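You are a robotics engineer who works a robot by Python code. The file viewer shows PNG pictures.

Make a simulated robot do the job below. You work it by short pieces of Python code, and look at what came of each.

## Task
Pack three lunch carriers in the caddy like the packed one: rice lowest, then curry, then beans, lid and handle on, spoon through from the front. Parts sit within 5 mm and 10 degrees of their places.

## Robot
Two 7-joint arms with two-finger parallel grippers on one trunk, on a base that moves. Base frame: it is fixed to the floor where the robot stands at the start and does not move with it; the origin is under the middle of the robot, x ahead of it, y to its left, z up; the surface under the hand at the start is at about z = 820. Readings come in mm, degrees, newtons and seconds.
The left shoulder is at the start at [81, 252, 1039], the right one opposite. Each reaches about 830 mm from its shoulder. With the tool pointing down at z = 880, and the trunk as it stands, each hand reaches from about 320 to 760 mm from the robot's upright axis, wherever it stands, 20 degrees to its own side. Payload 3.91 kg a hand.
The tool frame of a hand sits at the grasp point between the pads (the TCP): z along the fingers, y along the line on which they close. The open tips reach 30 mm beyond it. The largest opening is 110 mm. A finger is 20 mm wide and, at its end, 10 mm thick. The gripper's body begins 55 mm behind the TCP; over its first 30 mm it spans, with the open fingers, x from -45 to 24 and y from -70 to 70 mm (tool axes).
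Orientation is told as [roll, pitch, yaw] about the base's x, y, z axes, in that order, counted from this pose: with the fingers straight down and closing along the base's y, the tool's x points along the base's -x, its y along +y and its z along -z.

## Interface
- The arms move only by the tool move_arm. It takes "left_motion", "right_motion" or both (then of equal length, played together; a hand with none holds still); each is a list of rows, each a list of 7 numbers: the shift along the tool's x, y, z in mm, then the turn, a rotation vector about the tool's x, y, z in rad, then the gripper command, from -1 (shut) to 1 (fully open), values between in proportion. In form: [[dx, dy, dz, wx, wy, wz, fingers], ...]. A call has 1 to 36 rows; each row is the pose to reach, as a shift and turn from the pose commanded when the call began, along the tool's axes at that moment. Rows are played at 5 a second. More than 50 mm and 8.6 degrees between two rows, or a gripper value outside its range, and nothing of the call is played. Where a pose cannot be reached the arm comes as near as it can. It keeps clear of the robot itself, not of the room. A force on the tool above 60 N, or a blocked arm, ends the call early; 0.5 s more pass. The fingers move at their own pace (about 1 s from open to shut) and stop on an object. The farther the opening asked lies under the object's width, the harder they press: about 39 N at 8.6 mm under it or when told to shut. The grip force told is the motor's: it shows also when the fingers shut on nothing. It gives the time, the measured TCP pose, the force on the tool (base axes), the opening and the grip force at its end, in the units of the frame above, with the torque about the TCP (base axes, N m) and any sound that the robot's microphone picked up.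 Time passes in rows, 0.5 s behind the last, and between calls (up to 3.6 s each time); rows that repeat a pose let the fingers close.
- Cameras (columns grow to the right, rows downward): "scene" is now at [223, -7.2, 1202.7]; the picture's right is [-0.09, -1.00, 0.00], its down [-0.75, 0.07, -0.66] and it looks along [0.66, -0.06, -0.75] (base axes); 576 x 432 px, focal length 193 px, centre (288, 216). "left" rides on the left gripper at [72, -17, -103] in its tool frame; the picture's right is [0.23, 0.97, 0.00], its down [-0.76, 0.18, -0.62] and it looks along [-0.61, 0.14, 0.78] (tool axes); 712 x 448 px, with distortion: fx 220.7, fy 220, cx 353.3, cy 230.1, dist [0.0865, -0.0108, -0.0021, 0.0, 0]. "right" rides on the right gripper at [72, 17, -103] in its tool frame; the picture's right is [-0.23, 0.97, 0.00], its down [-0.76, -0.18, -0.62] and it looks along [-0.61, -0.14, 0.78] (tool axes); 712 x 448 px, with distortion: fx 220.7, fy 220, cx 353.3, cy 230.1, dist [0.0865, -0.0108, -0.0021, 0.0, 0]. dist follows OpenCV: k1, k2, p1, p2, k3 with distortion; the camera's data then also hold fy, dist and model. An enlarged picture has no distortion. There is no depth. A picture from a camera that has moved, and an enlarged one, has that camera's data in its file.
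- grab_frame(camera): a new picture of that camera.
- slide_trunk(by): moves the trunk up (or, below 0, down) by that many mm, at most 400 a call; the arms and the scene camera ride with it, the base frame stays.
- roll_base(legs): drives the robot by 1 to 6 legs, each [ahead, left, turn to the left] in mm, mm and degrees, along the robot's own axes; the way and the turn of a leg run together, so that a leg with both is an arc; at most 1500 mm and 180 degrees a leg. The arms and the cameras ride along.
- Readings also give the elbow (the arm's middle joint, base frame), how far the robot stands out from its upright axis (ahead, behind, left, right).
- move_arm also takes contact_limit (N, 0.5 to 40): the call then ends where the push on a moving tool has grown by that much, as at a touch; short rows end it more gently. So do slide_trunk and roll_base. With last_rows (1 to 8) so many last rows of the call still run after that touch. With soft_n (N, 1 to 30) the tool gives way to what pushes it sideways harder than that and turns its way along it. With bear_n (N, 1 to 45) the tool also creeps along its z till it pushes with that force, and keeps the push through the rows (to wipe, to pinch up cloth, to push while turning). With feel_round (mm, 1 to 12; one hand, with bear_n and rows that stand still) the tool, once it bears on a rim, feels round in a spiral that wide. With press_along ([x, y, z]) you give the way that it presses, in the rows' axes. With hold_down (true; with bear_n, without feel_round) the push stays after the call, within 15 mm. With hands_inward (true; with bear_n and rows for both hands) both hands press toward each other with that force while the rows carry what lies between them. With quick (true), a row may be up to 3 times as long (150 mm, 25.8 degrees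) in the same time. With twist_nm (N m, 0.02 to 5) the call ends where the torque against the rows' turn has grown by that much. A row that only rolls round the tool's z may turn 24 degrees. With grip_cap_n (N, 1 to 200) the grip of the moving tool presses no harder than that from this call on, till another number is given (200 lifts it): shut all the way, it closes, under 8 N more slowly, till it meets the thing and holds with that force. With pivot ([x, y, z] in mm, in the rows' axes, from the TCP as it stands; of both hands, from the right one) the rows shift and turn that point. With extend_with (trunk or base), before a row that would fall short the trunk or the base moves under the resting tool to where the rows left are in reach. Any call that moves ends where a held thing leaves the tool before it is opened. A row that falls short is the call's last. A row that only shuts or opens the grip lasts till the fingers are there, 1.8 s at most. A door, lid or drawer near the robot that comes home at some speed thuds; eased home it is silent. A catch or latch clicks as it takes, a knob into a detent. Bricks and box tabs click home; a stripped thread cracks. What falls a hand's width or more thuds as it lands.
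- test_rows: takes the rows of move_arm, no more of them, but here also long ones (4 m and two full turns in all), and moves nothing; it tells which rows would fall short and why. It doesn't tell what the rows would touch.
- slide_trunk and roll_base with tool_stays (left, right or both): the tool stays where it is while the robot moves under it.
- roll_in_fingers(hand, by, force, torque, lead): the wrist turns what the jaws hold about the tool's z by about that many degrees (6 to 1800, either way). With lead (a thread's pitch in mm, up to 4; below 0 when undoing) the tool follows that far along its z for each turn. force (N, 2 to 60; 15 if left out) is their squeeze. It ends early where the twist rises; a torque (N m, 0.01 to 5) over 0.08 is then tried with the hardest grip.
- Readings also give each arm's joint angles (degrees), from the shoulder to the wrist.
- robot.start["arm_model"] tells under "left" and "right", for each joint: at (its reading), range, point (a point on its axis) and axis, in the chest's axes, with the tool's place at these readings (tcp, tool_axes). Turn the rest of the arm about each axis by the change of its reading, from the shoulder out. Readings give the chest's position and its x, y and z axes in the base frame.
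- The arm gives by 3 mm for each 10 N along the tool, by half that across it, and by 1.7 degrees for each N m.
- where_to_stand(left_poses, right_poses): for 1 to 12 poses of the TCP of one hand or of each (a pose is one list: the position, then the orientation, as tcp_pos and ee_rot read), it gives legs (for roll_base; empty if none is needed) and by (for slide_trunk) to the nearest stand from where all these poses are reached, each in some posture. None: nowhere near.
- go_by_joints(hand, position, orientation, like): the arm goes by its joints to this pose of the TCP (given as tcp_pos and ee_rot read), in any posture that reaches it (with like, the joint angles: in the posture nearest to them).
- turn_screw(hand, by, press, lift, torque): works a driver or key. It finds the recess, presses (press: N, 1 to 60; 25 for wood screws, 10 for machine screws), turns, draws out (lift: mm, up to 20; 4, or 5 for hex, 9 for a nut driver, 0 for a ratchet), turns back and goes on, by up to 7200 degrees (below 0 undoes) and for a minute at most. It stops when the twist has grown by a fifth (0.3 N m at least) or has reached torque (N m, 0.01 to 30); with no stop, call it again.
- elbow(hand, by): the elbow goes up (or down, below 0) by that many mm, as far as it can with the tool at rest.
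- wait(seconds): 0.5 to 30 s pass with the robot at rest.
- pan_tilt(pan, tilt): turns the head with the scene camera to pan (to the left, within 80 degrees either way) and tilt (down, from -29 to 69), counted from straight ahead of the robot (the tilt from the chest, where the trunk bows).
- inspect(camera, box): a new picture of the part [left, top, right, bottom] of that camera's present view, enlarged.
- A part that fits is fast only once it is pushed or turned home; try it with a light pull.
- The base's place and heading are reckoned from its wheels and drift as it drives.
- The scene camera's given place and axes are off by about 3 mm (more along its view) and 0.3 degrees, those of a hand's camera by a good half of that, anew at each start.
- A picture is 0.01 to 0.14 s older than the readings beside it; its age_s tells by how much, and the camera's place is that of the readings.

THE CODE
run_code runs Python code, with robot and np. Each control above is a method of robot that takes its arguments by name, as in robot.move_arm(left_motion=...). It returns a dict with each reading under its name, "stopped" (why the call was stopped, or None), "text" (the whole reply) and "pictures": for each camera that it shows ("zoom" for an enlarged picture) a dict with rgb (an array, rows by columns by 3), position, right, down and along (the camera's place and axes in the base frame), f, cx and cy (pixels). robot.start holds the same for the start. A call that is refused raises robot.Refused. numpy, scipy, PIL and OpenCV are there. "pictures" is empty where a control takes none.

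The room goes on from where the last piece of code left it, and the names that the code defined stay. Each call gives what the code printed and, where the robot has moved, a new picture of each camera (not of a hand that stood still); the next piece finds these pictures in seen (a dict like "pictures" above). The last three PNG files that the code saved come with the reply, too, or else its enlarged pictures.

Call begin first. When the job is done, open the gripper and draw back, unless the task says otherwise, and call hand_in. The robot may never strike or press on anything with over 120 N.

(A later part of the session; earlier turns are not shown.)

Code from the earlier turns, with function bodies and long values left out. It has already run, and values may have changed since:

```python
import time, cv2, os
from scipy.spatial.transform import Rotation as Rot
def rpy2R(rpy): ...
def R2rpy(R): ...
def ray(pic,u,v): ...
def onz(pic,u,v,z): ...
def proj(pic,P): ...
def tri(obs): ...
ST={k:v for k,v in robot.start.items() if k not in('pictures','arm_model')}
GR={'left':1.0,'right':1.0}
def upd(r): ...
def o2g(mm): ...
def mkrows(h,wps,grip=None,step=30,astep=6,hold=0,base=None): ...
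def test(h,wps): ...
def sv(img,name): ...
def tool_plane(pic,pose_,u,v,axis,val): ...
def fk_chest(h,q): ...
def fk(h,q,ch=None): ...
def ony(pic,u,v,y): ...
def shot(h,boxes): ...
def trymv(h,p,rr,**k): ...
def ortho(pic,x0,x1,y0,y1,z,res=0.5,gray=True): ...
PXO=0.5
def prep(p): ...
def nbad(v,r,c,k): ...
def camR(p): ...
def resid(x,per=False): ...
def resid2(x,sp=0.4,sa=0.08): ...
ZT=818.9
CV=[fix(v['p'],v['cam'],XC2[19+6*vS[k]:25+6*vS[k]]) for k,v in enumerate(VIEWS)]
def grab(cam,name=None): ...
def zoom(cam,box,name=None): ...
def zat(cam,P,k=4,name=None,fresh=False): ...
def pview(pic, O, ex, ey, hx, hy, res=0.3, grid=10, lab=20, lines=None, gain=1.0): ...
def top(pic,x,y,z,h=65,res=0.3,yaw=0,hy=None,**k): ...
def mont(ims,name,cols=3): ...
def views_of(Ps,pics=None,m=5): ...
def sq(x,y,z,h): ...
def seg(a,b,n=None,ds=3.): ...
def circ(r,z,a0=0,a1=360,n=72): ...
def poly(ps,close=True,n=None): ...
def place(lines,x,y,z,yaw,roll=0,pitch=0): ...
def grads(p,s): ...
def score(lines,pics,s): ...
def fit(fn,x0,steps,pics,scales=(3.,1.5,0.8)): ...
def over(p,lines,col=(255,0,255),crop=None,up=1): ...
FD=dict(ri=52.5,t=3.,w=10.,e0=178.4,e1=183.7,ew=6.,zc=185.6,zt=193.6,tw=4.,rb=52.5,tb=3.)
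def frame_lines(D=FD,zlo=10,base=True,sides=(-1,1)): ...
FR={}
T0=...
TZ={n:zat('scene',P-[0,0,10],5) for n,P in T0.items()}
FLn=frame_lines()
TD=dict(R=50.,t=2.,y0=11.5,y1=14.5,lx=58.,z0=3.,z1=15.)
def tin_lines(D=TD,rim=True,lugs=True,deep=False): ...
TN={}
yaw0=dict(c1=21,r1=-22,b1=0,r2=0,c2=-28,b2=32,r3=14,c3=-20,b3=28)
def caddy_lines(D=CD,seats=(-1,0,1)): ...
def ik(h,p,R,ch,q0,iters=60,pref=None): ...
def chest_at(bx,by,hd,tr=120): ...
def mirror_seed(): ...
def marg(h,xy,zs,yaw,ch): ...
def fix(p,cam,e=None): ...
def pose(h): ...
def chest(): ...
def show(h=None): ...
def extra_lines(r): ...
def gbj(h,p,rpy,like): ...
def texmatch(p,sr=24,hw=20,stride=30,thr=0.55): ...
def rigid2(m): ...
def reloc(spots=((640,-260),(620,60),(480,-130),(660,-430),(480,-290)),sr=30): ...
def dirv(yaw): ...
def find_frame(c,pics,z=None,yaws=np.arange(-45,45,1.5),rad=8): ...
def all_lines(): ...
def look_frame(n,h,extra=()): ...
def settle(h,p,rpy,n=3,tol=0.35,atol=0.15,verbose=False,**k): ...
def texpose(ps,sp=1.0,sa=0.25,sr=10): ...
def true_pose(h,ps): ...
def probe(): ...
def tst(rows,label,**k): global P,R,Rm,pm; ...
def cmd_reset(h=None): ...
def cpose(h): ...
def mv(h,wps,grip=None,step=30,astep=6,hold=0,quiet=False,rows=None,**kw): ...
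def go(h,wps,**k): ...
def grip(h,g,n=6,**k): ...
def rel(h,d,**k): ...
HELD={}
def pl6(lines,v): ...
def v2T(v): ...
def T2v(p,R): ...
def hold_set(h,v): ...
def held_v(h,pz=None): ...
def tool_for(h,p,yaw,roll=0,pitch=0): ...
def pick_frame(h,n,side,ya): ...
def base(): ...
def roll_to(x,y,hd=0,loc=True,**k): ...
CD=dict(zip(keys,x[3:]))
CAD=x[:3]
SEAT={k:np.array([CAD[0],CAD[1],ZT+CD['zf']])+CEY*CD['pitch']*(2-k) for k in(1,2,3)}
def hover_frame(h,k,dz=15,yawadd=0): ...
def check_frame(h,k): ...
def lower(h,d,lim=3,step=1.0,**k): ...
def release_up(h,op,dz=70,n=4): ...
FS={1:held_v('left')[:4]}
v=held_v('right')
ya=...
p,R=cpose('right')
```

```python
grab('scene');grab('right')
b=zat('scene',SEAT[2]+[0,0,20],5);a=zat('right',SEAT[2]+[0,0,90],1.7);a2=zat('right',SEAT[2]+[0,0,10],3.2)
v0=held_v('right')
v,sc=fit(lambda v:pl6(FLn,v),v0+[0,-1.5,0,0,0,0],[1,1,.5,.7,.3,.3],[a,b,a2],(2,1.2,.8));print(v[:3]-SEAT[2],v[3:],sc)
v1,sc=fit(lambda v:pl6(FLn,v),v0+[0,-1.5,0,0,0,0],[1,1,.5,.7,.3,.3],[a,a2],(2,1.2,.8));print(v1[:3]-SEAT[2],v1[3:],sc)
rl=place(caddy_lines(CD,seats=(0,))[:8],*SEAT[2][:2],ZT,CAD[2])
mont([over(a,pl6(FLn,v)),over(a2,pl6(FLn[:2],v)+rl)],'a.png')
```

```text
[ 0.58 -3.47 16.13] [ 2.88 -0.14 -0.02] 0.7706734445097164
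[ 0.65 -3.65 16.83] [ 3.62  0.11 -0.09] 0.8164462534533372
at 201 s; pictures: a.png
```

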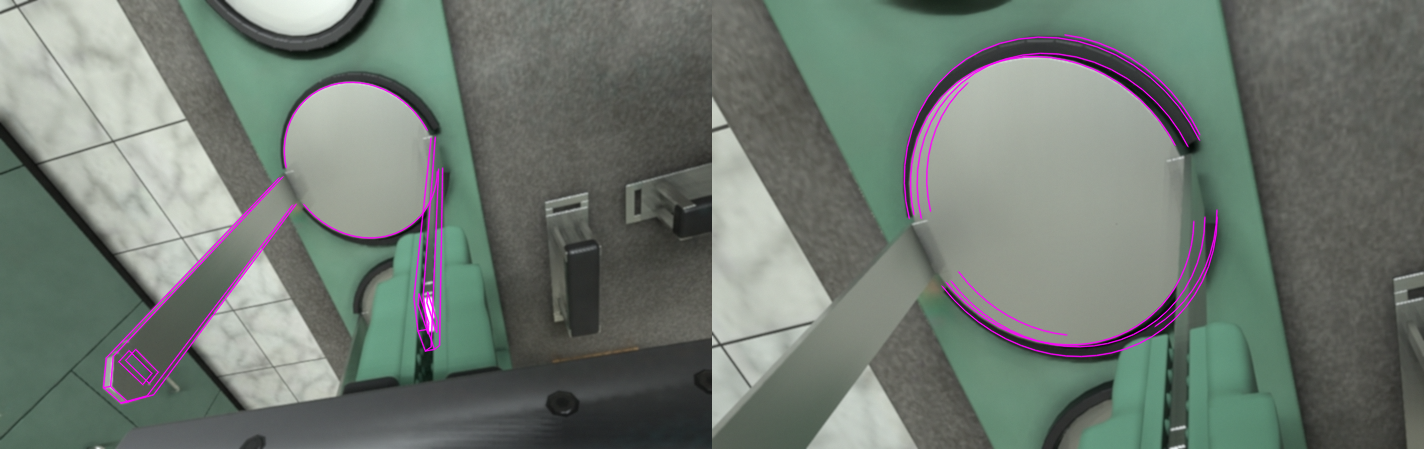

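```python
hold_set('right',v)
go('right',[tool_for('right',SEAT[2]+[0,0,13],CAD[2])],step=2,quiet=True)
r=lower('right',[0,0,-17],lim=3)
v=held_v('right');print('frame bottom over seat floor',v[:3]-SEAT[2],v[3:])
if abs(v[2]-SEAT[2][2])<2.5:
    release_up('right',34,75)
    p,R=cpose('right');go('right',[([600,-420,1130],[0,0,0])])
    grab('scene');grab('right')
    def meas_seated(k,pics,show_=None):
        v0=FS.get(k,np.r_[SEAT[k],CAD[2]])
        v,sc=fit(lambda v:pl6(FLn,v),np.r_[v0[:2],SEAT[k][2],v0[3],0,0],[1,1,0,.7,0,0],pics,(2,1.2,.8));FS[k]=v[:4];print('frame',k,v[:3]-SEAT[k],v[3],'%.2f'%sc);return v
    ims=[]
    for k in(1,2,3):
        b=zat('scene',SEAT[k]+[0,0,100],4.2);v=meas_seated(k,[b]);ims.append(over(b,pl6(FLn,v),crop=25))
    mont(ims,'a.png')
```

```text
in hand [ -2.57 -53.12 174.28] obj tilt [-0.14 -0.02]
right p [ 690.7 -141.  1008.4] r [-0.9  0.4 91.8] F [-0.2 -0.6  0.4] T [0.01, 0.04, -0.03] op 3.0 gf 39.1 elb [ 531. -404. 1230.] q [108   8 -97  74  93 -84 -26] STOP:stopped in row 15 (right hand): the force on the tool changed by as much as was asked; the commanded pose now lies on the row's line, as far along as the tool got
  !! ["stopped in row 15 (right hand): the force on the tool changed by as much as was asked; the commanded pose now lies on the row's line, as far along as the tool got"]
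frame bottom over seat floor [-0.82 -0.96  2.72] [ 2.88 -0.14 -0.12]
at 205 s; pictures: scene, right
```

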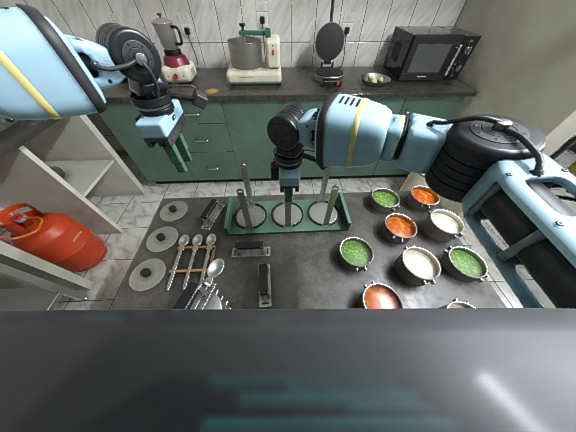

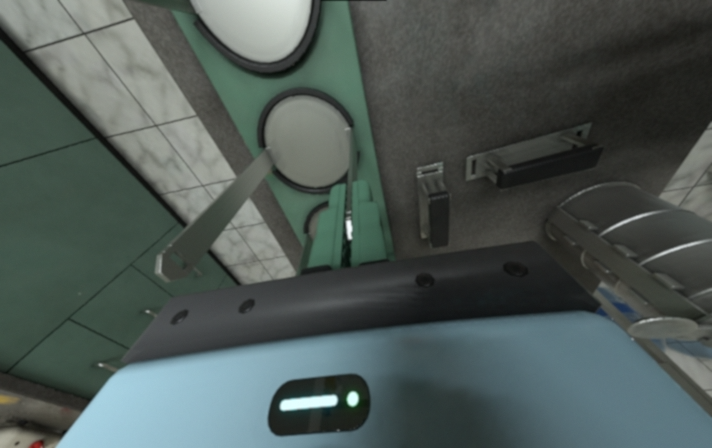

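```python
def meas_seated(k,pics):
    v0=FS.get(k,np.r_[SEAT[k],CAD[2]])
    v,sc=fit(lambda v:pl6(FLn,v),np.r_[v0[:2],SEAT[k][2],v0[3],0,0],[1,1,0,.7,0,0],pics,(2,1.2,.8));FS[k]=v[:4];print('frame',k,v[:3]-SEAT[k],v[3],'%.2f'%sc);return v
release_up('right',34,75)
go('right',[([620,-420,1130],[0,0,0])])
grab('scene');grab('right')
ims=[]
for k in(1,2,3):
    b=zat('scene',SEAT[k]+[0,0,100],4.2);v=meas_seated(k,[b]);ims.append(over(b,pl6(FLn,v),crop=25,up=1.5))
mont(ims,'a.png')
```

```text
right p [ 690.9 -141.8 1084.3] r [-0.9  0.2 92.1] F [-0.1 -0.6  0.4] T [-0.02, 0.03, 0.0] op 33.9 gf 0.0 elb [ 530. -408. 1263.] q [113   8 -92  73  96 -91 -27] 
right p [ 621.8 -421.1 1127.6] r [0.2 0.3 0.2] F [ 0.3  0.6 -0.5] T [0.0, 0.0, 0.01] op 33.9 gf 0.1 elb [ 408. -645. 1283.] q [123  55 -96 106 102 -96  51] 
frame 1 [ 0.31 -0.09  0.  ] 3.0184600490587323 1.32
frame 2 [ 0.56 -1.05  0.  ] 2.147916126796225 1.15
frame 3 [0.65 0.48 0.  ] 3.0745753749982647 1.43
at 214 s; pictures: scene, right, a.png
```

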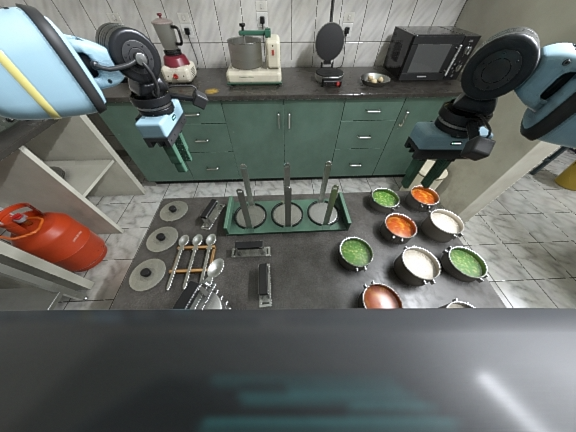

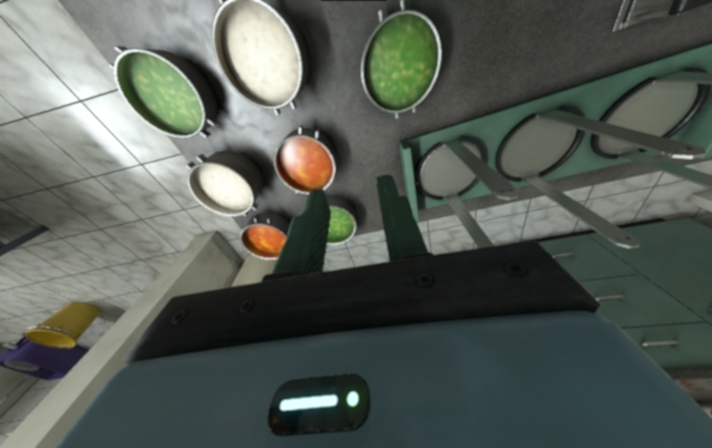

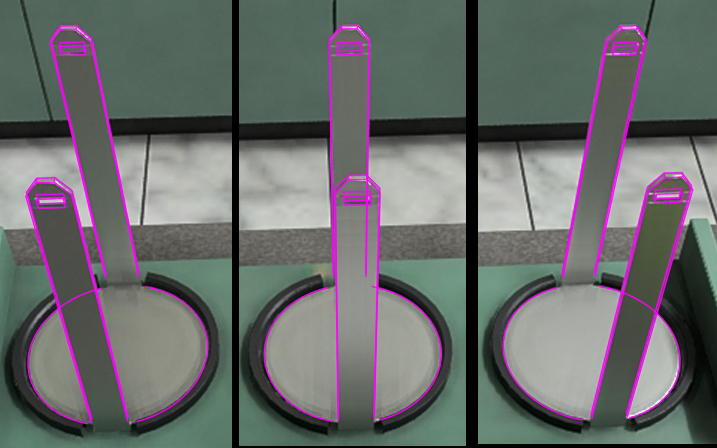

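```python
def gray(p,s):
    key='_g_i%.1f'%s
    if key not in p: p[key]=cv2.GaussianBlur(np.sqrt(p['rgb'].astype(np.float32).min(2)+10),(0,0),s)
    return p[key]
def samp(im,uv):
    from scipy.ndimage import map_coordinates
    return map_coordinates(im,[uv[:,1]-PXO,uv[:,0]-PXO],order=1,cval=np.nan)
def ridge_pts(rim=True,lugs=True,d=2.2):
    C=[];N=[]
    if rim:
        c=circ(49,0,0,355,71);C.append(c);N.append(c/49)
    if lugs:
        for s in(-1,1):
            for q in(-1,1):
                c=seg((s*51,q*12.8,-LZ),(s*56.5,q*12.8,-LZ),6);C.append(c);N.append(np.tile([0,1.25,0],(6,1)))
    C=np.concatenate(C);N=np.concatenate(N);return [C,C+N*d,C-N*d]
def rscore(L,pics,s):
    tot=0
    for p in pics:
        im=gray(p,s);a,b,c=[samp(im,proj(p,X)) for X in L]
        r=np.nan_to_num(a-(b+c)/2);tot+=np.tanh(r/2).mean()
    return tot/len(pics)
def rfit(fn,x0,steps,pics,scales=(2.,1.)):
    global score
    old=score;score=rscore
    try: return fit(fn,x0,steps,pics,scales)
    finally: score=old
LZ=7.
TZ2={n:zat('scene',TN[n][:3],6) for n in TN if n!='r1'}
HT=dict(r=59.,c=48.5,b=42.6)
for n in TN:
    P=T0[n];pics=[CV[k] for k in views_of(sq(P[0],P[1],P[2],40))]+[TZ[n]]+([TZ2[n]] if n in TZ2 else [])
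    RP=ridge_pts(lugs=False)
    cands=[]
    for h in np.arange(HT[n[0]]-8,HT[n[0]]+9,2.):
        o=TZ[n]['position'];c=TN[n][:3];c=o+(c-o)*(ZT+h-o[2])/(c[2]-o[2])
        cands.append((rscore(place(RP,*c,0),pics,1.5),c))
    c=max(cands,key=lambda a:a[0])[1]
    x,sc=rfit(lambda v:place(RP,*v,0),c,[1,1,1],pics)
    LP=ridge_pts(rim=False)
    ya=max([(rscore(place(LP,*x,a),pics,1.),a) for a in yaw0[n]+np.arange(-12,12,.25)])
    TN[n]=np.r_[x,ya[1]];print(n,TN[n],'h %.1f'%(x[2]-ZT),'%.2f %.2f'%(sc,ya[0]),len(pics))
mont([top(TZ2.get(n,TZ[n]),*TN[n][:3],h=68,res=0.4,yaw=TN[n][3],grid=0,lines=place(tin_lines(dict(TD,z0=7),rim=False),*TN[n])) for n in TN],'a.png')
```

```text
c1 [ 430.99 -384.41  868.75   19.25] h 49.9 0.88 0.88 19
r1 [ 383.2  -573.39  877.9   -20.5 ] h 59.0 0.73 0.60 3
b1 [ 581.71 -351.4   862.08    5.25] h 43.2 0.89 0.78 20
r2 [ 535.98 -521.    881.93    5.5 ] h 63.0 0.63 0.72 7
c2 [ 676.15 -519.56  867.95  -25.  ] h 49.1 0.86 0.54 4
b2 [ 548.14 -675.94  862.27   31.5 ] h 43.4 0.71 0.72 4
r3 [ 681.54 -667.8   883.75   19.25] h 64.9 0.58 0.63 2
c3 [ 816.85 -661.87  869.29  -17.25] h 50.4 0.73 0.50 2
b3 [ 810.27 -512.06  862.97   31.  ] h 44.1 0.73 0.52 3
at 214 s; pictures: a.png
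```

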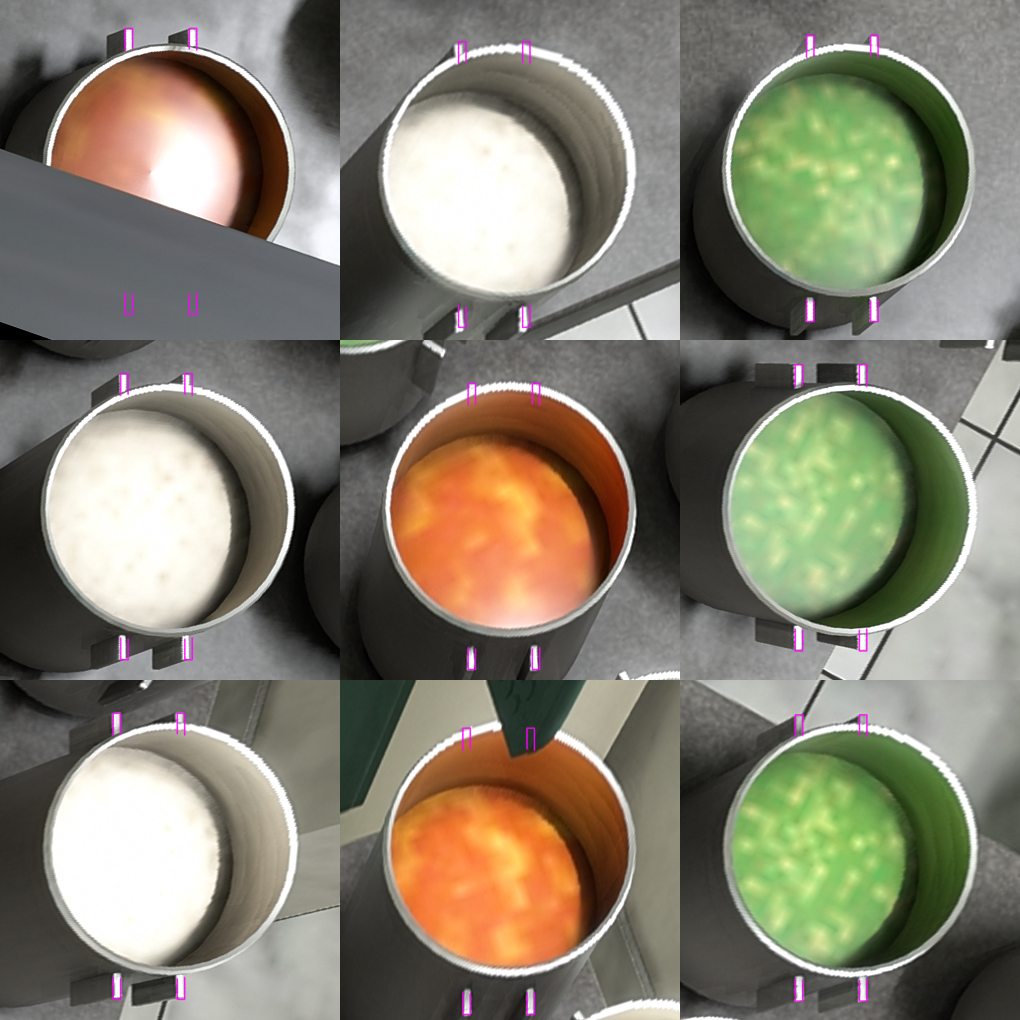

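```python
HT=dict(r=59.5,c=49.5,b=43.3)
TD.update(z0=7.,z1=20.,y0=11.3,y1=14.3,lx=57.3)
TLn=tin_lines(TD)
DY=-10.
def tin_tool(t,dz=10):
    ya=t[3]+DY;return np.array(t[:3])+[0,0,dz]-2*dirv(ya),rpy2R([0,0,ya])
def meas_tin(n,h='right',freez=False,name='a.png'):
    t=TN[n].copy();grab(h);grab('scene')
    pics=[zat(h,t[:3],2.3),zat('scene',t[:3],5.5)]
    RP=ridge_pts()
    x,sc=rfit(lambda v:place(RP,*v),t,[1,1,1 if freez else 0,1],pics,(3,1.5,1))
    y,s2=fit(lambda v:place(TLn,*v),x,[.5,.5,.5 if freez else 0,.5],pics,(1.,.7))
    print(n,'ridge',x,'%.2f'%sc,'edges',y,'%.2f'%s2,'d',y-TN[n],'h %.1f'%(y[2]-ZT))
    mont([over(p,place(TLn,*y),crop=30,up=1.3) for p in pics],name)
    return x,y,sc,pics
def hover_tin(n,zsafe=1000):
    G,R=tin_tool(TN[n]);p,Rp=cpose('right')
    w=[([G[0],G[1],max(p[2],zsafe)],R),(G+[0,0,60],R)]
    t=test('right',w+[(G,R)])
    if 'every row' not in t: raise RuntimeError(t)
    go('right',w,grip=1.0)
hover_tin('r2')
x,y,sc,pics=meas_tin('r2',freez=True)
```

```text
right p [ 535.5 -520.5  954.1] r [ 0.2  0.2 -4.4] F [-0.1  0.4  0.3] T [-0.02, 0.04, -0.04] op 109.4 gf 0.1 elb [ 299. -707. 1215.] q [ 106   78 -105  120   83  -77   48] 
r2 ridge [ 535.92 -519.79  882.5     5.23] 0.72 edges [ 536.18 -519.93  882.04    5.37] 1.31 d [ 0.2   1.07  0.11 -0.13] h 63.1
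at 216 s; pictures: scene, right, a.png
```

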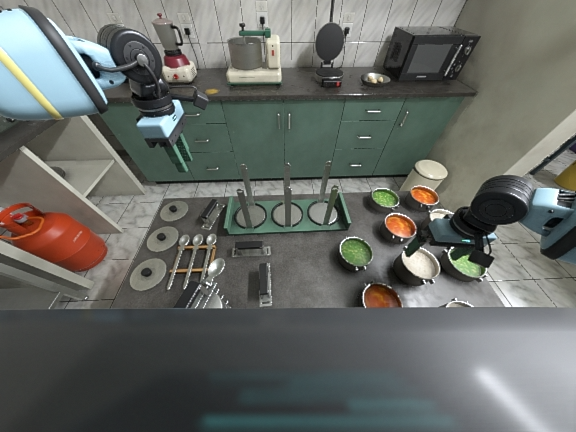

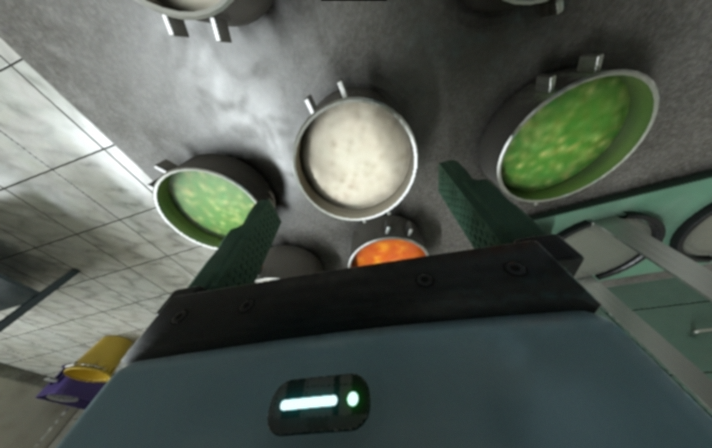

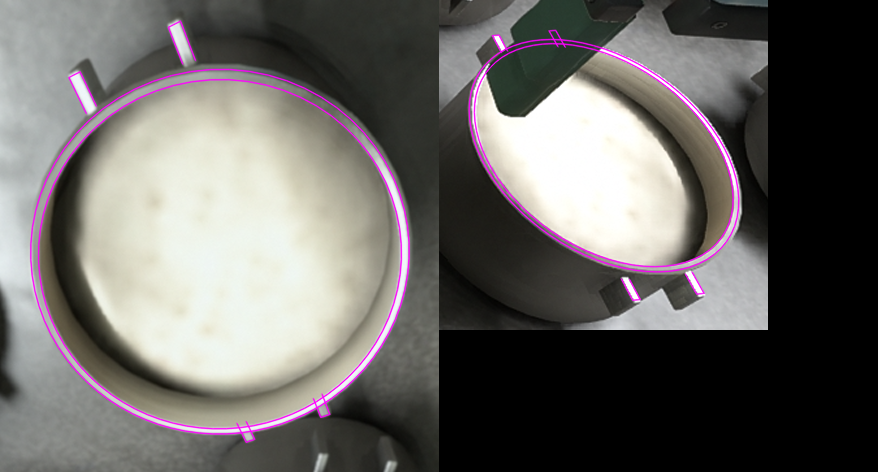

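```python
HT['r']=63.
TD.update(R=50.2,t=2.3);TLn=tin_lines(TD)
for n in TN:
    o=TZ[n]['position'];c=TN[n][:3];TN[n][:3]=o+(c-o)*(ZT+HT[n[0]]-o[2])/(c[2]-o[2])
def meas_held_tin(h='right',v0=None,name='a.png',scene=True):
    v0=held_v(h) if v0 is None else v0
    grab(h);pics=[zat(h,v0[:3]+[-8,0,0],1.9)]
    if scene: grab('scene');pics.append(zat('scene',v0[:3],4.5))
    RP=ridge_pts()
    x,sc=rfit(lambda v:pl6(RP,v),v0,[1,1,.5,1,0,0],pics[:1],(3,1.5))
    y,s2=fit(lambda v:pl6(TLn,v),x,[.5,.5,.4,.5,.4,.4],pics,(1.2,.8))
    print('held tin',y,'d',y-v0,'%.2f %.2f'%(sc,s2));hold_set(h,y)
    mont([over(p,pl6(TLn,y),crop=30) for p in pics],name);return y
def pick_tin(n,t):
    TN[n]=t;G,R=tin_tool(t)
    go('right',[(G+[0,0,35],R)],step=10,quiet=True)
    go('right',[(G,R)],step=3,contact_limit=3)
    grip('right',o2g(104),n=2,quiet=True);grip('right',o2g(88),n=5)
    if not 95<ST['right_opening']<103: raise RuntimeError('bad grip')
    p,Rm=pose('right');HELD['right']=(Rm.T@(t[:3]-p),Rm.T@v2T(np.r_[t,0,0])[1])
    rel('right',[0,0,20],step=4,hold=3)
    return meas_held_tin()
v=pick_tin('r2',np.r_[y[:2],ZT+63,y[3]])
```

```text
right p [ 534.  -519.5  890.5] r [ 0.2  0.1 -4.4] F [0.7 0.  1.1] T [0.02, -0.01, -0.04] op 109.4 gf 0.1 elb [ 319. -701. 1203.] q [ 104   74 -114  117   77  -68   50] 
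right p [ 533.9 -519.3  890.5] r [ 0.3  0.1 -4.9] F [-0.7  1.4  0.5] T [-0.04, -0.05, -0.04] op 99.2 gf 39.6 elb [ 319. -701. 1203.] q [ 104   74 -114  118   77  -68   51] 
right p [ 535.4 -520.1  912.4] r [ 0.3  0.2 -4.9] F [ 0.1  1.  -3.8] T [0.01, 0.0, -0.02] op 99.2 gf 39.7 elb [ 312. -705. 1209.] q [ 106   76 -112  119   79  -71   50] 
held tin [ 535.84 -520.47  903.98    5.74   -0.28   -0.46] d [-1.82  0.26  0.19  0.38 -0.3  -0.56] 0.48 1.08
in hand [-0.5  -0.36  8.41] obj tilt [-0.28 -0.46]
at 224 s; pictures: scene, right, a.png
```

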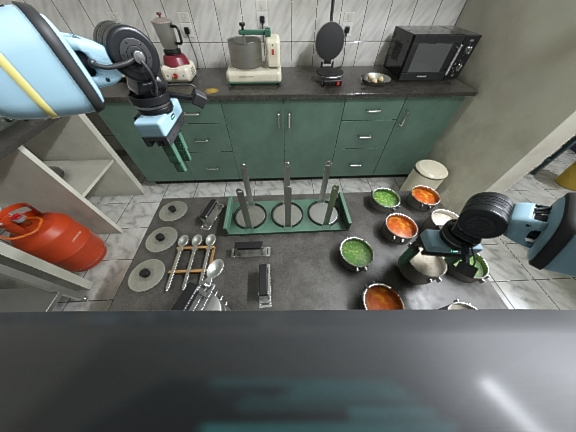

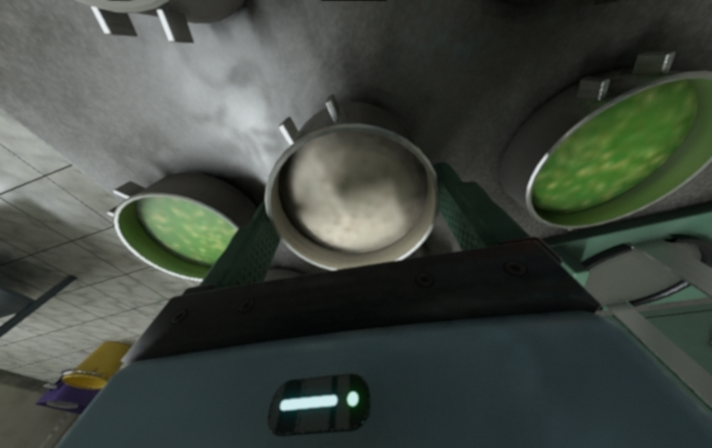

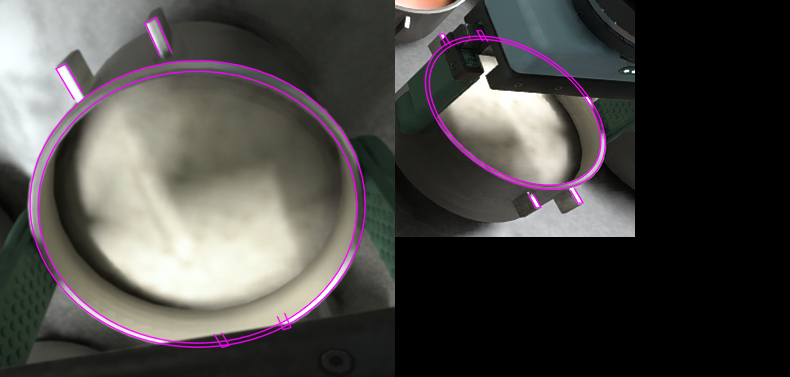

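```python
def smooth(h,p,R,vmax=22,amax=4,**k):
    p0,Ra=cpose(h);p=np.array(p,float);R=rpy2R(R) if np.array(R).shape==(3,) else R
    rv=Rot.from_matrix(Ra.T@R).as_rotvec();d=Ra.T@(p-p0)
    n=int(np.clip(np.ceil(1.5*max(np.linalg.norm(d)/vmax,np.degrees(np.linalg.norm(rv))/amax)),3,36))
    rows=[]
    for i in range(1,n+1):
        s=i/n;s=s*s*(3-2*s);rows.append([float(x) for x in d*s]+[float(x) for x in rv*s]+[GR[h]])
    t=robot.test_rows(**{h+'_motion':rows})['text']
    if 'every row' not in t: raise RuntimeError(t)
    r=mv(h,None,rows=rows,**k)
    if r['stopped'] or r['short']: raise RuntimeError('move not completed')
    return r
TIP=FD['zt']
def tin_target(k,zbot,H,off=(0,0),dyaw=0):
    f=FS[k];return tool_for('right',[f[0]+off[0],f[1]+off[1],SEAT[k][2]+zbot+H],f[3]+dyaw)
def carry_tin(k,H,via=None):
    p,R=cpose('right');T,RT=tin_target(k,TIP+22,H)
    if via is None: smooth('right',[p[0],p[1],T[2]],R,quiet=True)
    else: smooth('right',[via[0],via[1],T[2]],RT,quiet=True)
    smooth('right',T,RT,quiet=True)
    go('right',[tin_target(k,TIP+8,H)],step=4,contact_limit=3)
def check_tin(k,H,name='a.png'):
    v0=held_v('right');f=FS[k];grab('right');grab('scene')
    near=np.r_[f[:2],SEAT[k][2]+TIP]-53.8*dirv(f[3])
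    a=zat('right',(near+v0[:3])/2+[-10,0,0],2.4);b=zat('scene',near+[35,0,10],3.6)
    # frame as seen from the hand (near upright only), tin as seen from the head
    NL=frame_lines(zlo=100,base=False,sides=(-1,))
    u,su=fit(lambda u:place(NL,u[0],u[1],SEAT[k][2],f[3]),f[:2],[1,1],[a],(2,1.2,.8))
    g,sg=fit(lambda u:place(FLn,u[0],u[1],SEAT[k][2],u[2]),f[[0,1,3]],[1,1,.5],[b],(1.5,.8))
    w,sw=fit(lambda v:pl6(TLn,v),v0,[1,1,0,.7,0,0],[b],(1.5,.8))
    ex=dirv(f[3]);ey=np.array([-ex[1],ex[0],0]);loc=lambda d:np.array([d[:2]@ex[:2],d[:2]@ey[:2]])
    tn=v0[:3]-53.8*dirv(v0[3]);un=np.r_[u,0]-53.8*ex
    print('tin-frame: reading',loc(v0[:3]-f[:3]),'yaw %.1f'%(v0[3]-f[3]),'| hand cam near lug',loc(tn-un),'%.2f'%su,'| head',loc(w[:2]-g[:2]),'yaw %.1f'%(w[3]-g[2]),'%.2f %.2f'%(sg,sw),'frame moved',g-f[[0,1,3]],'| cmd',loc(held_v('right',cpose('right'))[:3]-f[:3]),'bottom over tip %.1f'%(v0[2]-H-SEAT[k][2]-TIP))
    mont([over(a,pl6(TLn,v0)+place(NL,u[0],u[1],SEAT[k][2],f[3])),over(b,pl6(TLn,w)+place(FLn,g[0],g[1],SEAT[k][2],g[2]))],name)
carry_tin(2,63.)
check_tin(2,63.)
```

```text
right p [ 746.8 -137.7 1103.8] r [ 0.5  0.5 -8.5] F [-0.6  0.2 -3.9] T [-0.05, -0.02, 0.01] op 99.1 gf 39.1 elb [ 528. -353. 1276.] q [116   0 -95  50 102 -92  58] 
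tin-frame: reading [-0.67 -0.04] yaw -0.0 | hand cam near lug [-3.13  1.48] 0.90 | head [ 0.   -0.08] yaw 0.1 1.02 1.19 frame moved [0.45 0.27 0.35] | cmd [-0.11 -0.01] bottom over tip 7.3
at 235 s; pictures: scene, right, a.png
```

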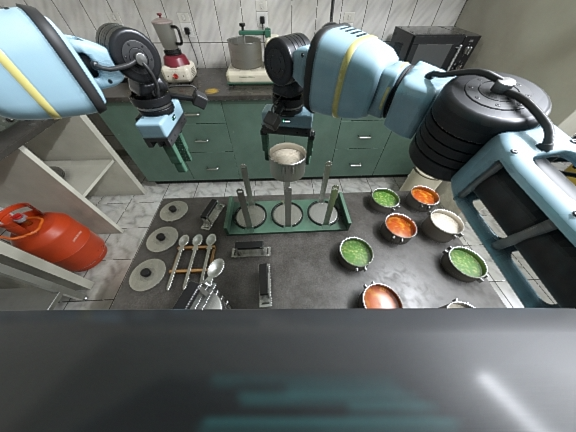

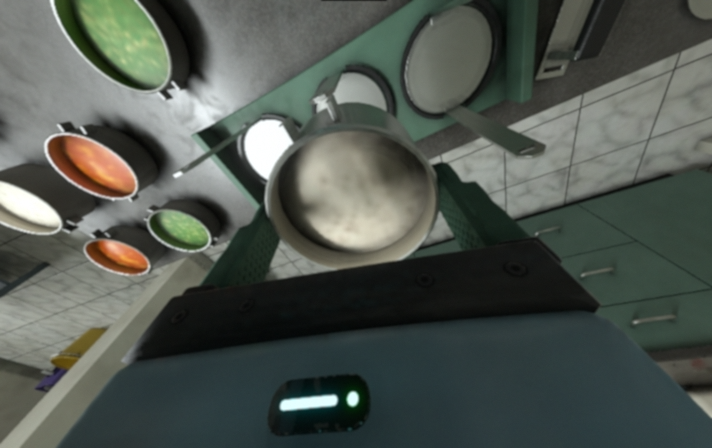

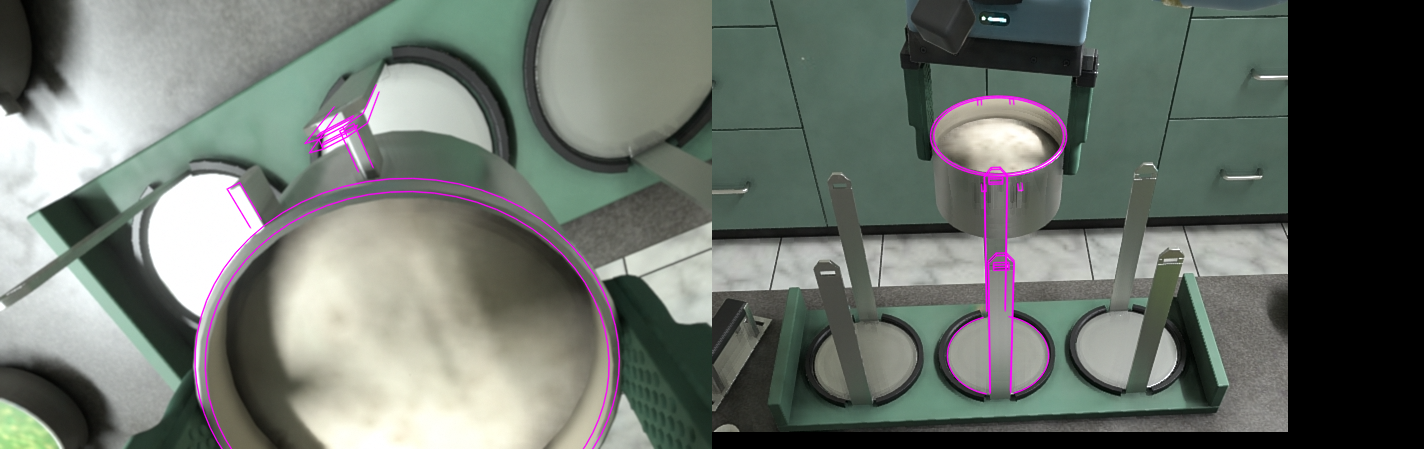

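```python
k=2;f=FS[k];near=np.r_[f[:2],SEAT[k][2]+TIP]-53.8*dirv(f[3])
grab('right');a=zat('right',near,6)
def tip_top(s): return poly([(s*52.4,-4,TIP),(s*55.2,-4,TIP),(s*55.2,4,TIP),(s*52.4,4,TIP)])+poly([(s*52.4,-10,TIP-8),(s*55.2,-10,TIP-8),(s*55.2,10,TIP-8),(s*52.4,10,TIP-8)])
mont([over(a,place(tip_top(-1),f[0],f[1],SEAT[k][2],f[3])+pl6(TLn,held_v('right'))),top(a,*near,h=25,res=0.12,yaw=f[3],grid=2,lab=4)],'a.png')
```

```text
at 235 s; pictures: a.png
```

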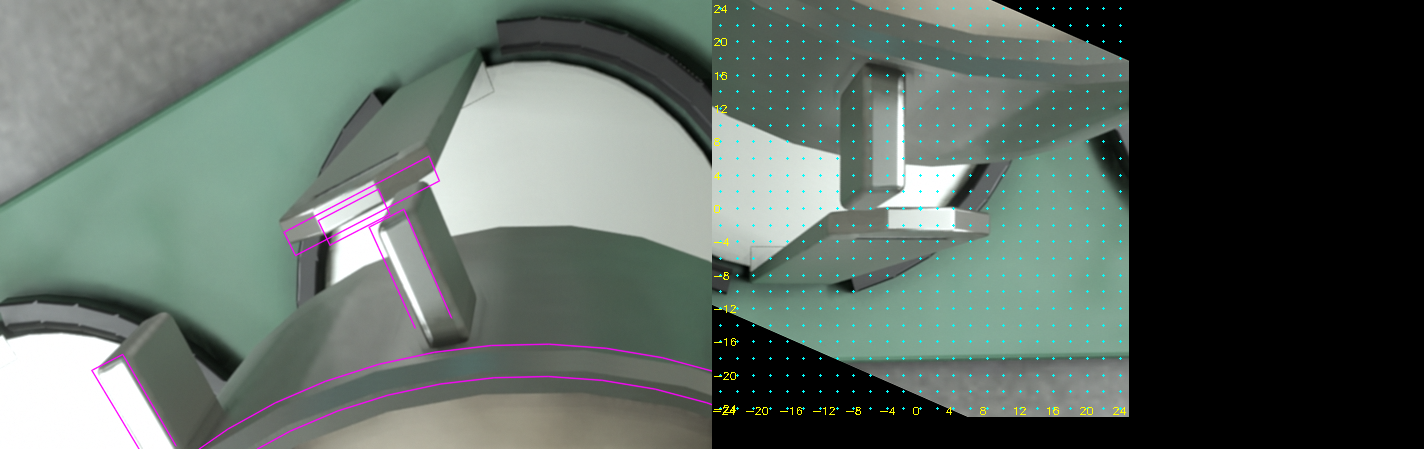

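```python
def down_to(k,H,zbot,step,lim=3,off=(0,0)):
    r=mv('right',[tin_target(k,zbot,H,off)],step=step,contact_limit=lim,quiet=True)
    v=held_v('right');print('bottom at %.1f'%(v[2]-H-SEAT[k][2]),'xy',v[:2]-FS[k][:2],'F',ST['right_ft_force'],'T',ST['right_ft_torque'],'elb z',ST['right_elbow'][2]);return r
off=(-0.5,0)
r=down_to(2,63.,TIP-12,1.2,off=off)
if not r['stopped']: r=down_to(2,63.,TIP-75,2,off=off)
grab('right');grab('scene');v=held_v('right')
a=zat('right',v[:3]-50*dirv(3),3);b=zat('scene',v[:3]-[20,0,40],3.6);mont([a['rgb'],b['rgb']],'a.png')
```

```text
bottom at 180.3 xy [0.01 1.53] F [-0.6, -0.5, -3.3] T [-0.04, 0.02, 0.02] elb z 1266.0
bottom at 116.4 xy [-0.97  1.25] F [0.1, 1.0, -3.0] T [0.05, 0.02, 0.02] elb z 1235.1
at 246 s; pictures: scene, right, a.png
```

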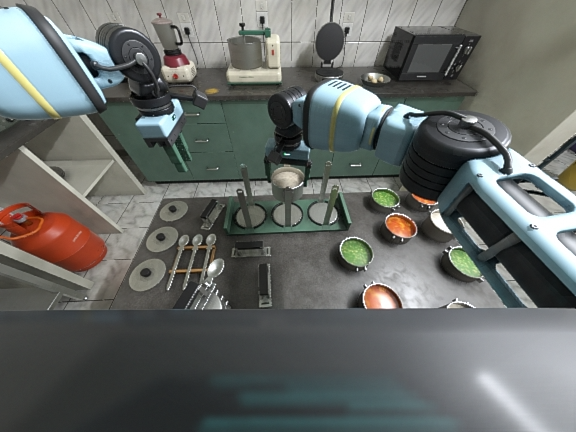

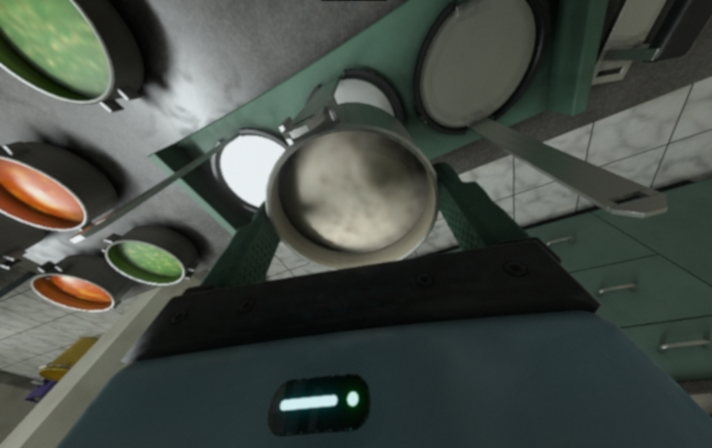

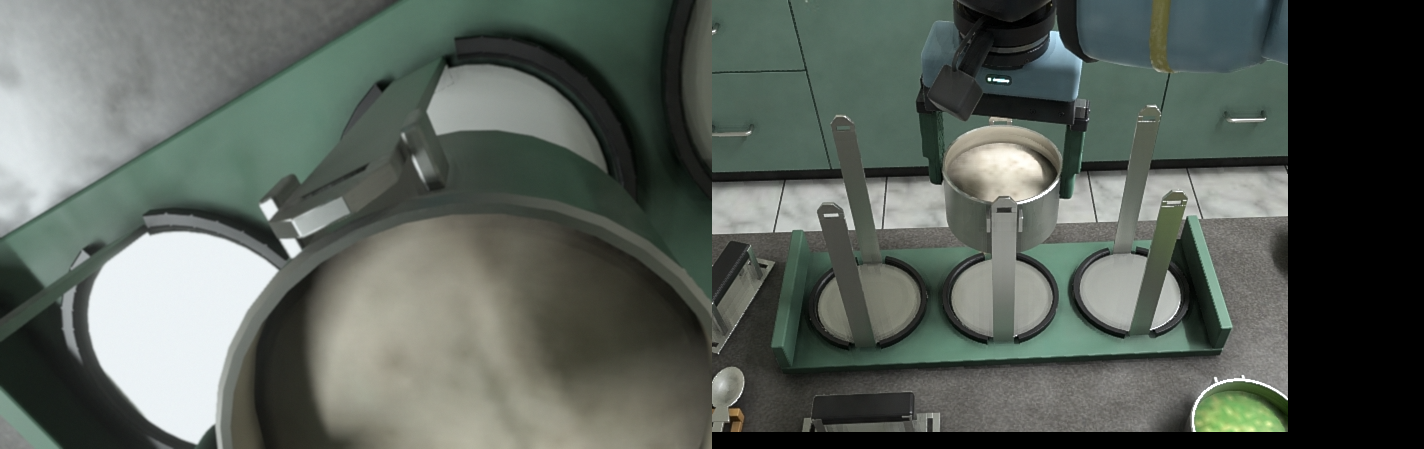

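```python
r=down_to(2,63.,35,3,off=off)
show('right')
grab('scene');v=held_v('right')
b=zat('scene',v[:3]+[-40,-30,70],3.2);sv(b['rgb'],'a.png')
```

```text
bottom at 33.9 xy [-0.57 -1.15] F [-0.6, 0.3, -3.7] T [0.01, 0.01, -0.01] elb z 1191.1
right p [ 746.9 -138.8  937.6] r [ 0.6  0.5 -8.5] F [-0.6  0.3 -3.7] T [0.01, 0.01, -0.01] op 99.1 gf 39.1 elb [ 531. -351. 1191.] q [ 101   -1 -101   48   94  -78   58]
at 252 s; pictures: scene, right, a.png
```

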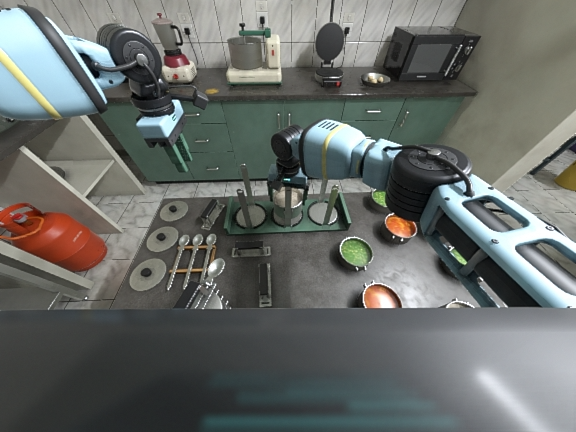

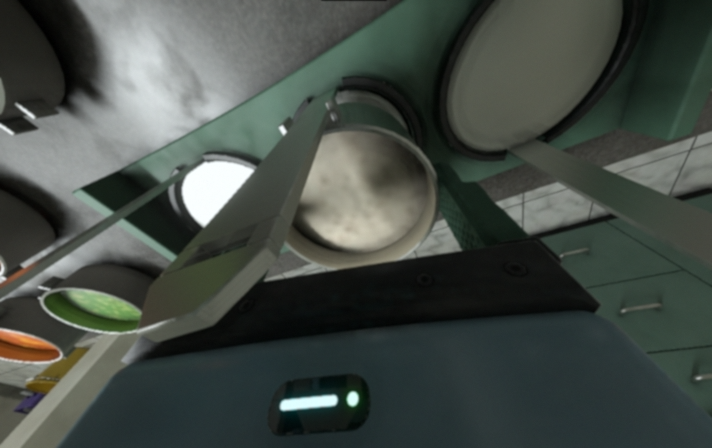

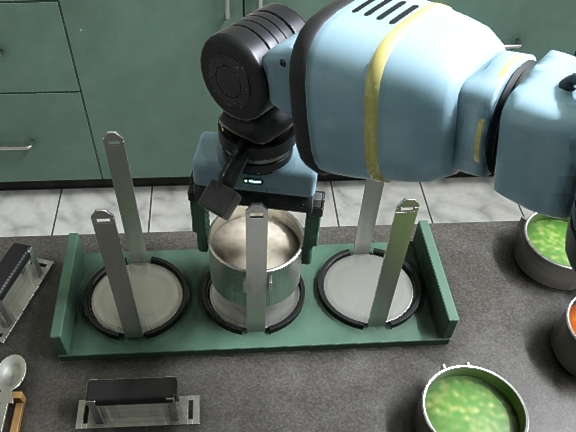

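```python
def seat_tin(k,H,zexp,off=(0,0),lim=4.5):
    r=down_to(k,H,zexp+8,2,off=off)
    if r['stopped']: raise RuntimeError('early contact')
    r=down_to(k,H,zexp-5,0.8,lim=lim,off=off)
    return held_v('right')[2]-H-SEAT[k][2],r
def leave_tin(k):
    grip('right',o2g(103),n=3,quiet=True);grip('right',o2g(108),n=3)
    f=FS[k];p,R=cpose('right')
    go('right',[(p+[0,0,30],R)],step=2.5,contact_limit=3,quiet=True)
    p,R=cpose('right')
    go('right',[([p[0],p[1],1075],R)],step=5,contact_limit=3)
z,r=seat_tin(2,63.,3,off)
if r['stopped'] and abs(z-3)<3: leave_tin(2)
```

```text
bottom at 10.2 xy [-0.87  0.43] F [0.7, 0.3, -3.6] T [-0.03, 0.04, -0.03] elb z 1176.3
right p [ 747.2 -137.9  907.6] r [ 0.5  0.4 -8.5] F [-0.4 -0.1 -2.4] T [-0.03, -0.05, 0.0] op 99.1 gf 39.5 elb [ 526. -344. 1172.] q [  98   -3 -103   45   94  -75   57] STOP:stopped in row 12 (right hand): the force on the tool changed by as much as was asked; the commanded pose now lies on the row's line, as far along as the tool got
  !! ["stopped in row 12 (right hand): the force on the tool changed by as much as was asked; the commanded pose now lies on the row's line, as far along as the tool got"]
bottom at 3.9 xy [-0.26 -0.27] F [-0.4, -0.1, -2.4] T [-0.03, -0.05, 0.0] elb z 1171.5
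right p [ 747.1 -137.9  907.5] r [ 0.5  0.4 -8.5] F [ 0.7 -0.5 -0.9] T [0.0, 0.0, -0.02] op 107.9 gf 0.1 elb [ 527. -340. 1171.] q [  98   -3 -103   45   94  -75   56] 
right p [ 747.3 -138.1 1075.2] r [ 0.5  0.4 -8.5] F [0.8 0.9 0.3] T [0.02, -0.04, -0.01] op 107.9 gf 0.1 elb [ 529. -357. 1260.] q [112   0 -95  50  99 -90  59]
at 268 s; pictures: scene, right
```

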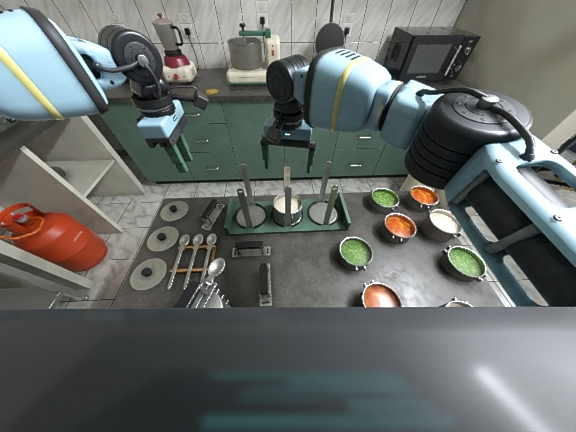

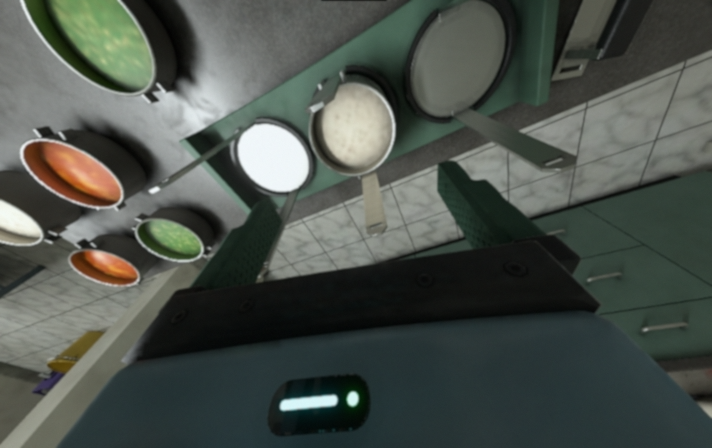

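```python
STACK={}
def verify(k,zrim,name='b.png'):
    grab('right');grab('scene');f=FS[k];c=np.r_[f[:2],SEAT[k][2]+zrim]
    a=zat('right',c+[0,0,20],2.6);b=zat('scene',c+[0,0,30],4.2)
    v=meas_seated(k,[b]);f=FS[k]
    x,sc=rfit(lambda v:place(ridge_pts(),*v),np.r_[c,f[3]],[1,1,1,1],[a,b],(2.5,1.5))
    y,s2=fit(lambda v:pl6(TLn,v),np.r_[x,0,0],[.5,.5,.5,.5,.4,.4],[a,b],(1.2,.8))
    print('tin in',k,'offset',y[:2]-f[:2],'rim %.1f'%(y[2]-SEAT[k][2]),'yaw %.1f'%(y[3]-f[3]),'tilt',y[4:],'%.2f %.2f'%(sc,s2));STACK[k]=y
    mont([over(p,pl6(TLn[:2],y),crop=60) for p in(a,b)],name)
verify(2,66)
def to_tin(n):
    p,R=cpose('right');G,RG=tin_tool(TN[n])
    if p[2]<1075: go('right',[([p[0],p[1],1075],R)],quiet=True)
    hover_tin(n,1075)
    return meas_tin(n)
x,y,sc,pics=to_tin('r3')
```

```text
frame 2 [ 1.1  -1.14  0.  ] 1.5142453882932962 1.23
tin in 2 offset [-0.7  -1.29] rim 66.5 yaw 0.3 tilt [-0.12 -1.49] 0.48 1.25
right p [ 681.3 -669.6  953.8] r [0.1 0.3 9.1] F [-1.7  0.4  0.9] T [-0.02, 0.01, -0.01] op 107.9 gf 0.2 elb [ 382. -669. 1209.] q [ 104   62 -103   68   95  -77   -4] 
r3 ridge [ 683.9  -669.44  881.9    19.68] 0.60 edges [ 684.61 -669.23  881.9    19.38] 1.21 d [0.97 1.11 0.   0.13] h 63.0
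at 273 s; pictures: scene, right, b.png, a.png
```

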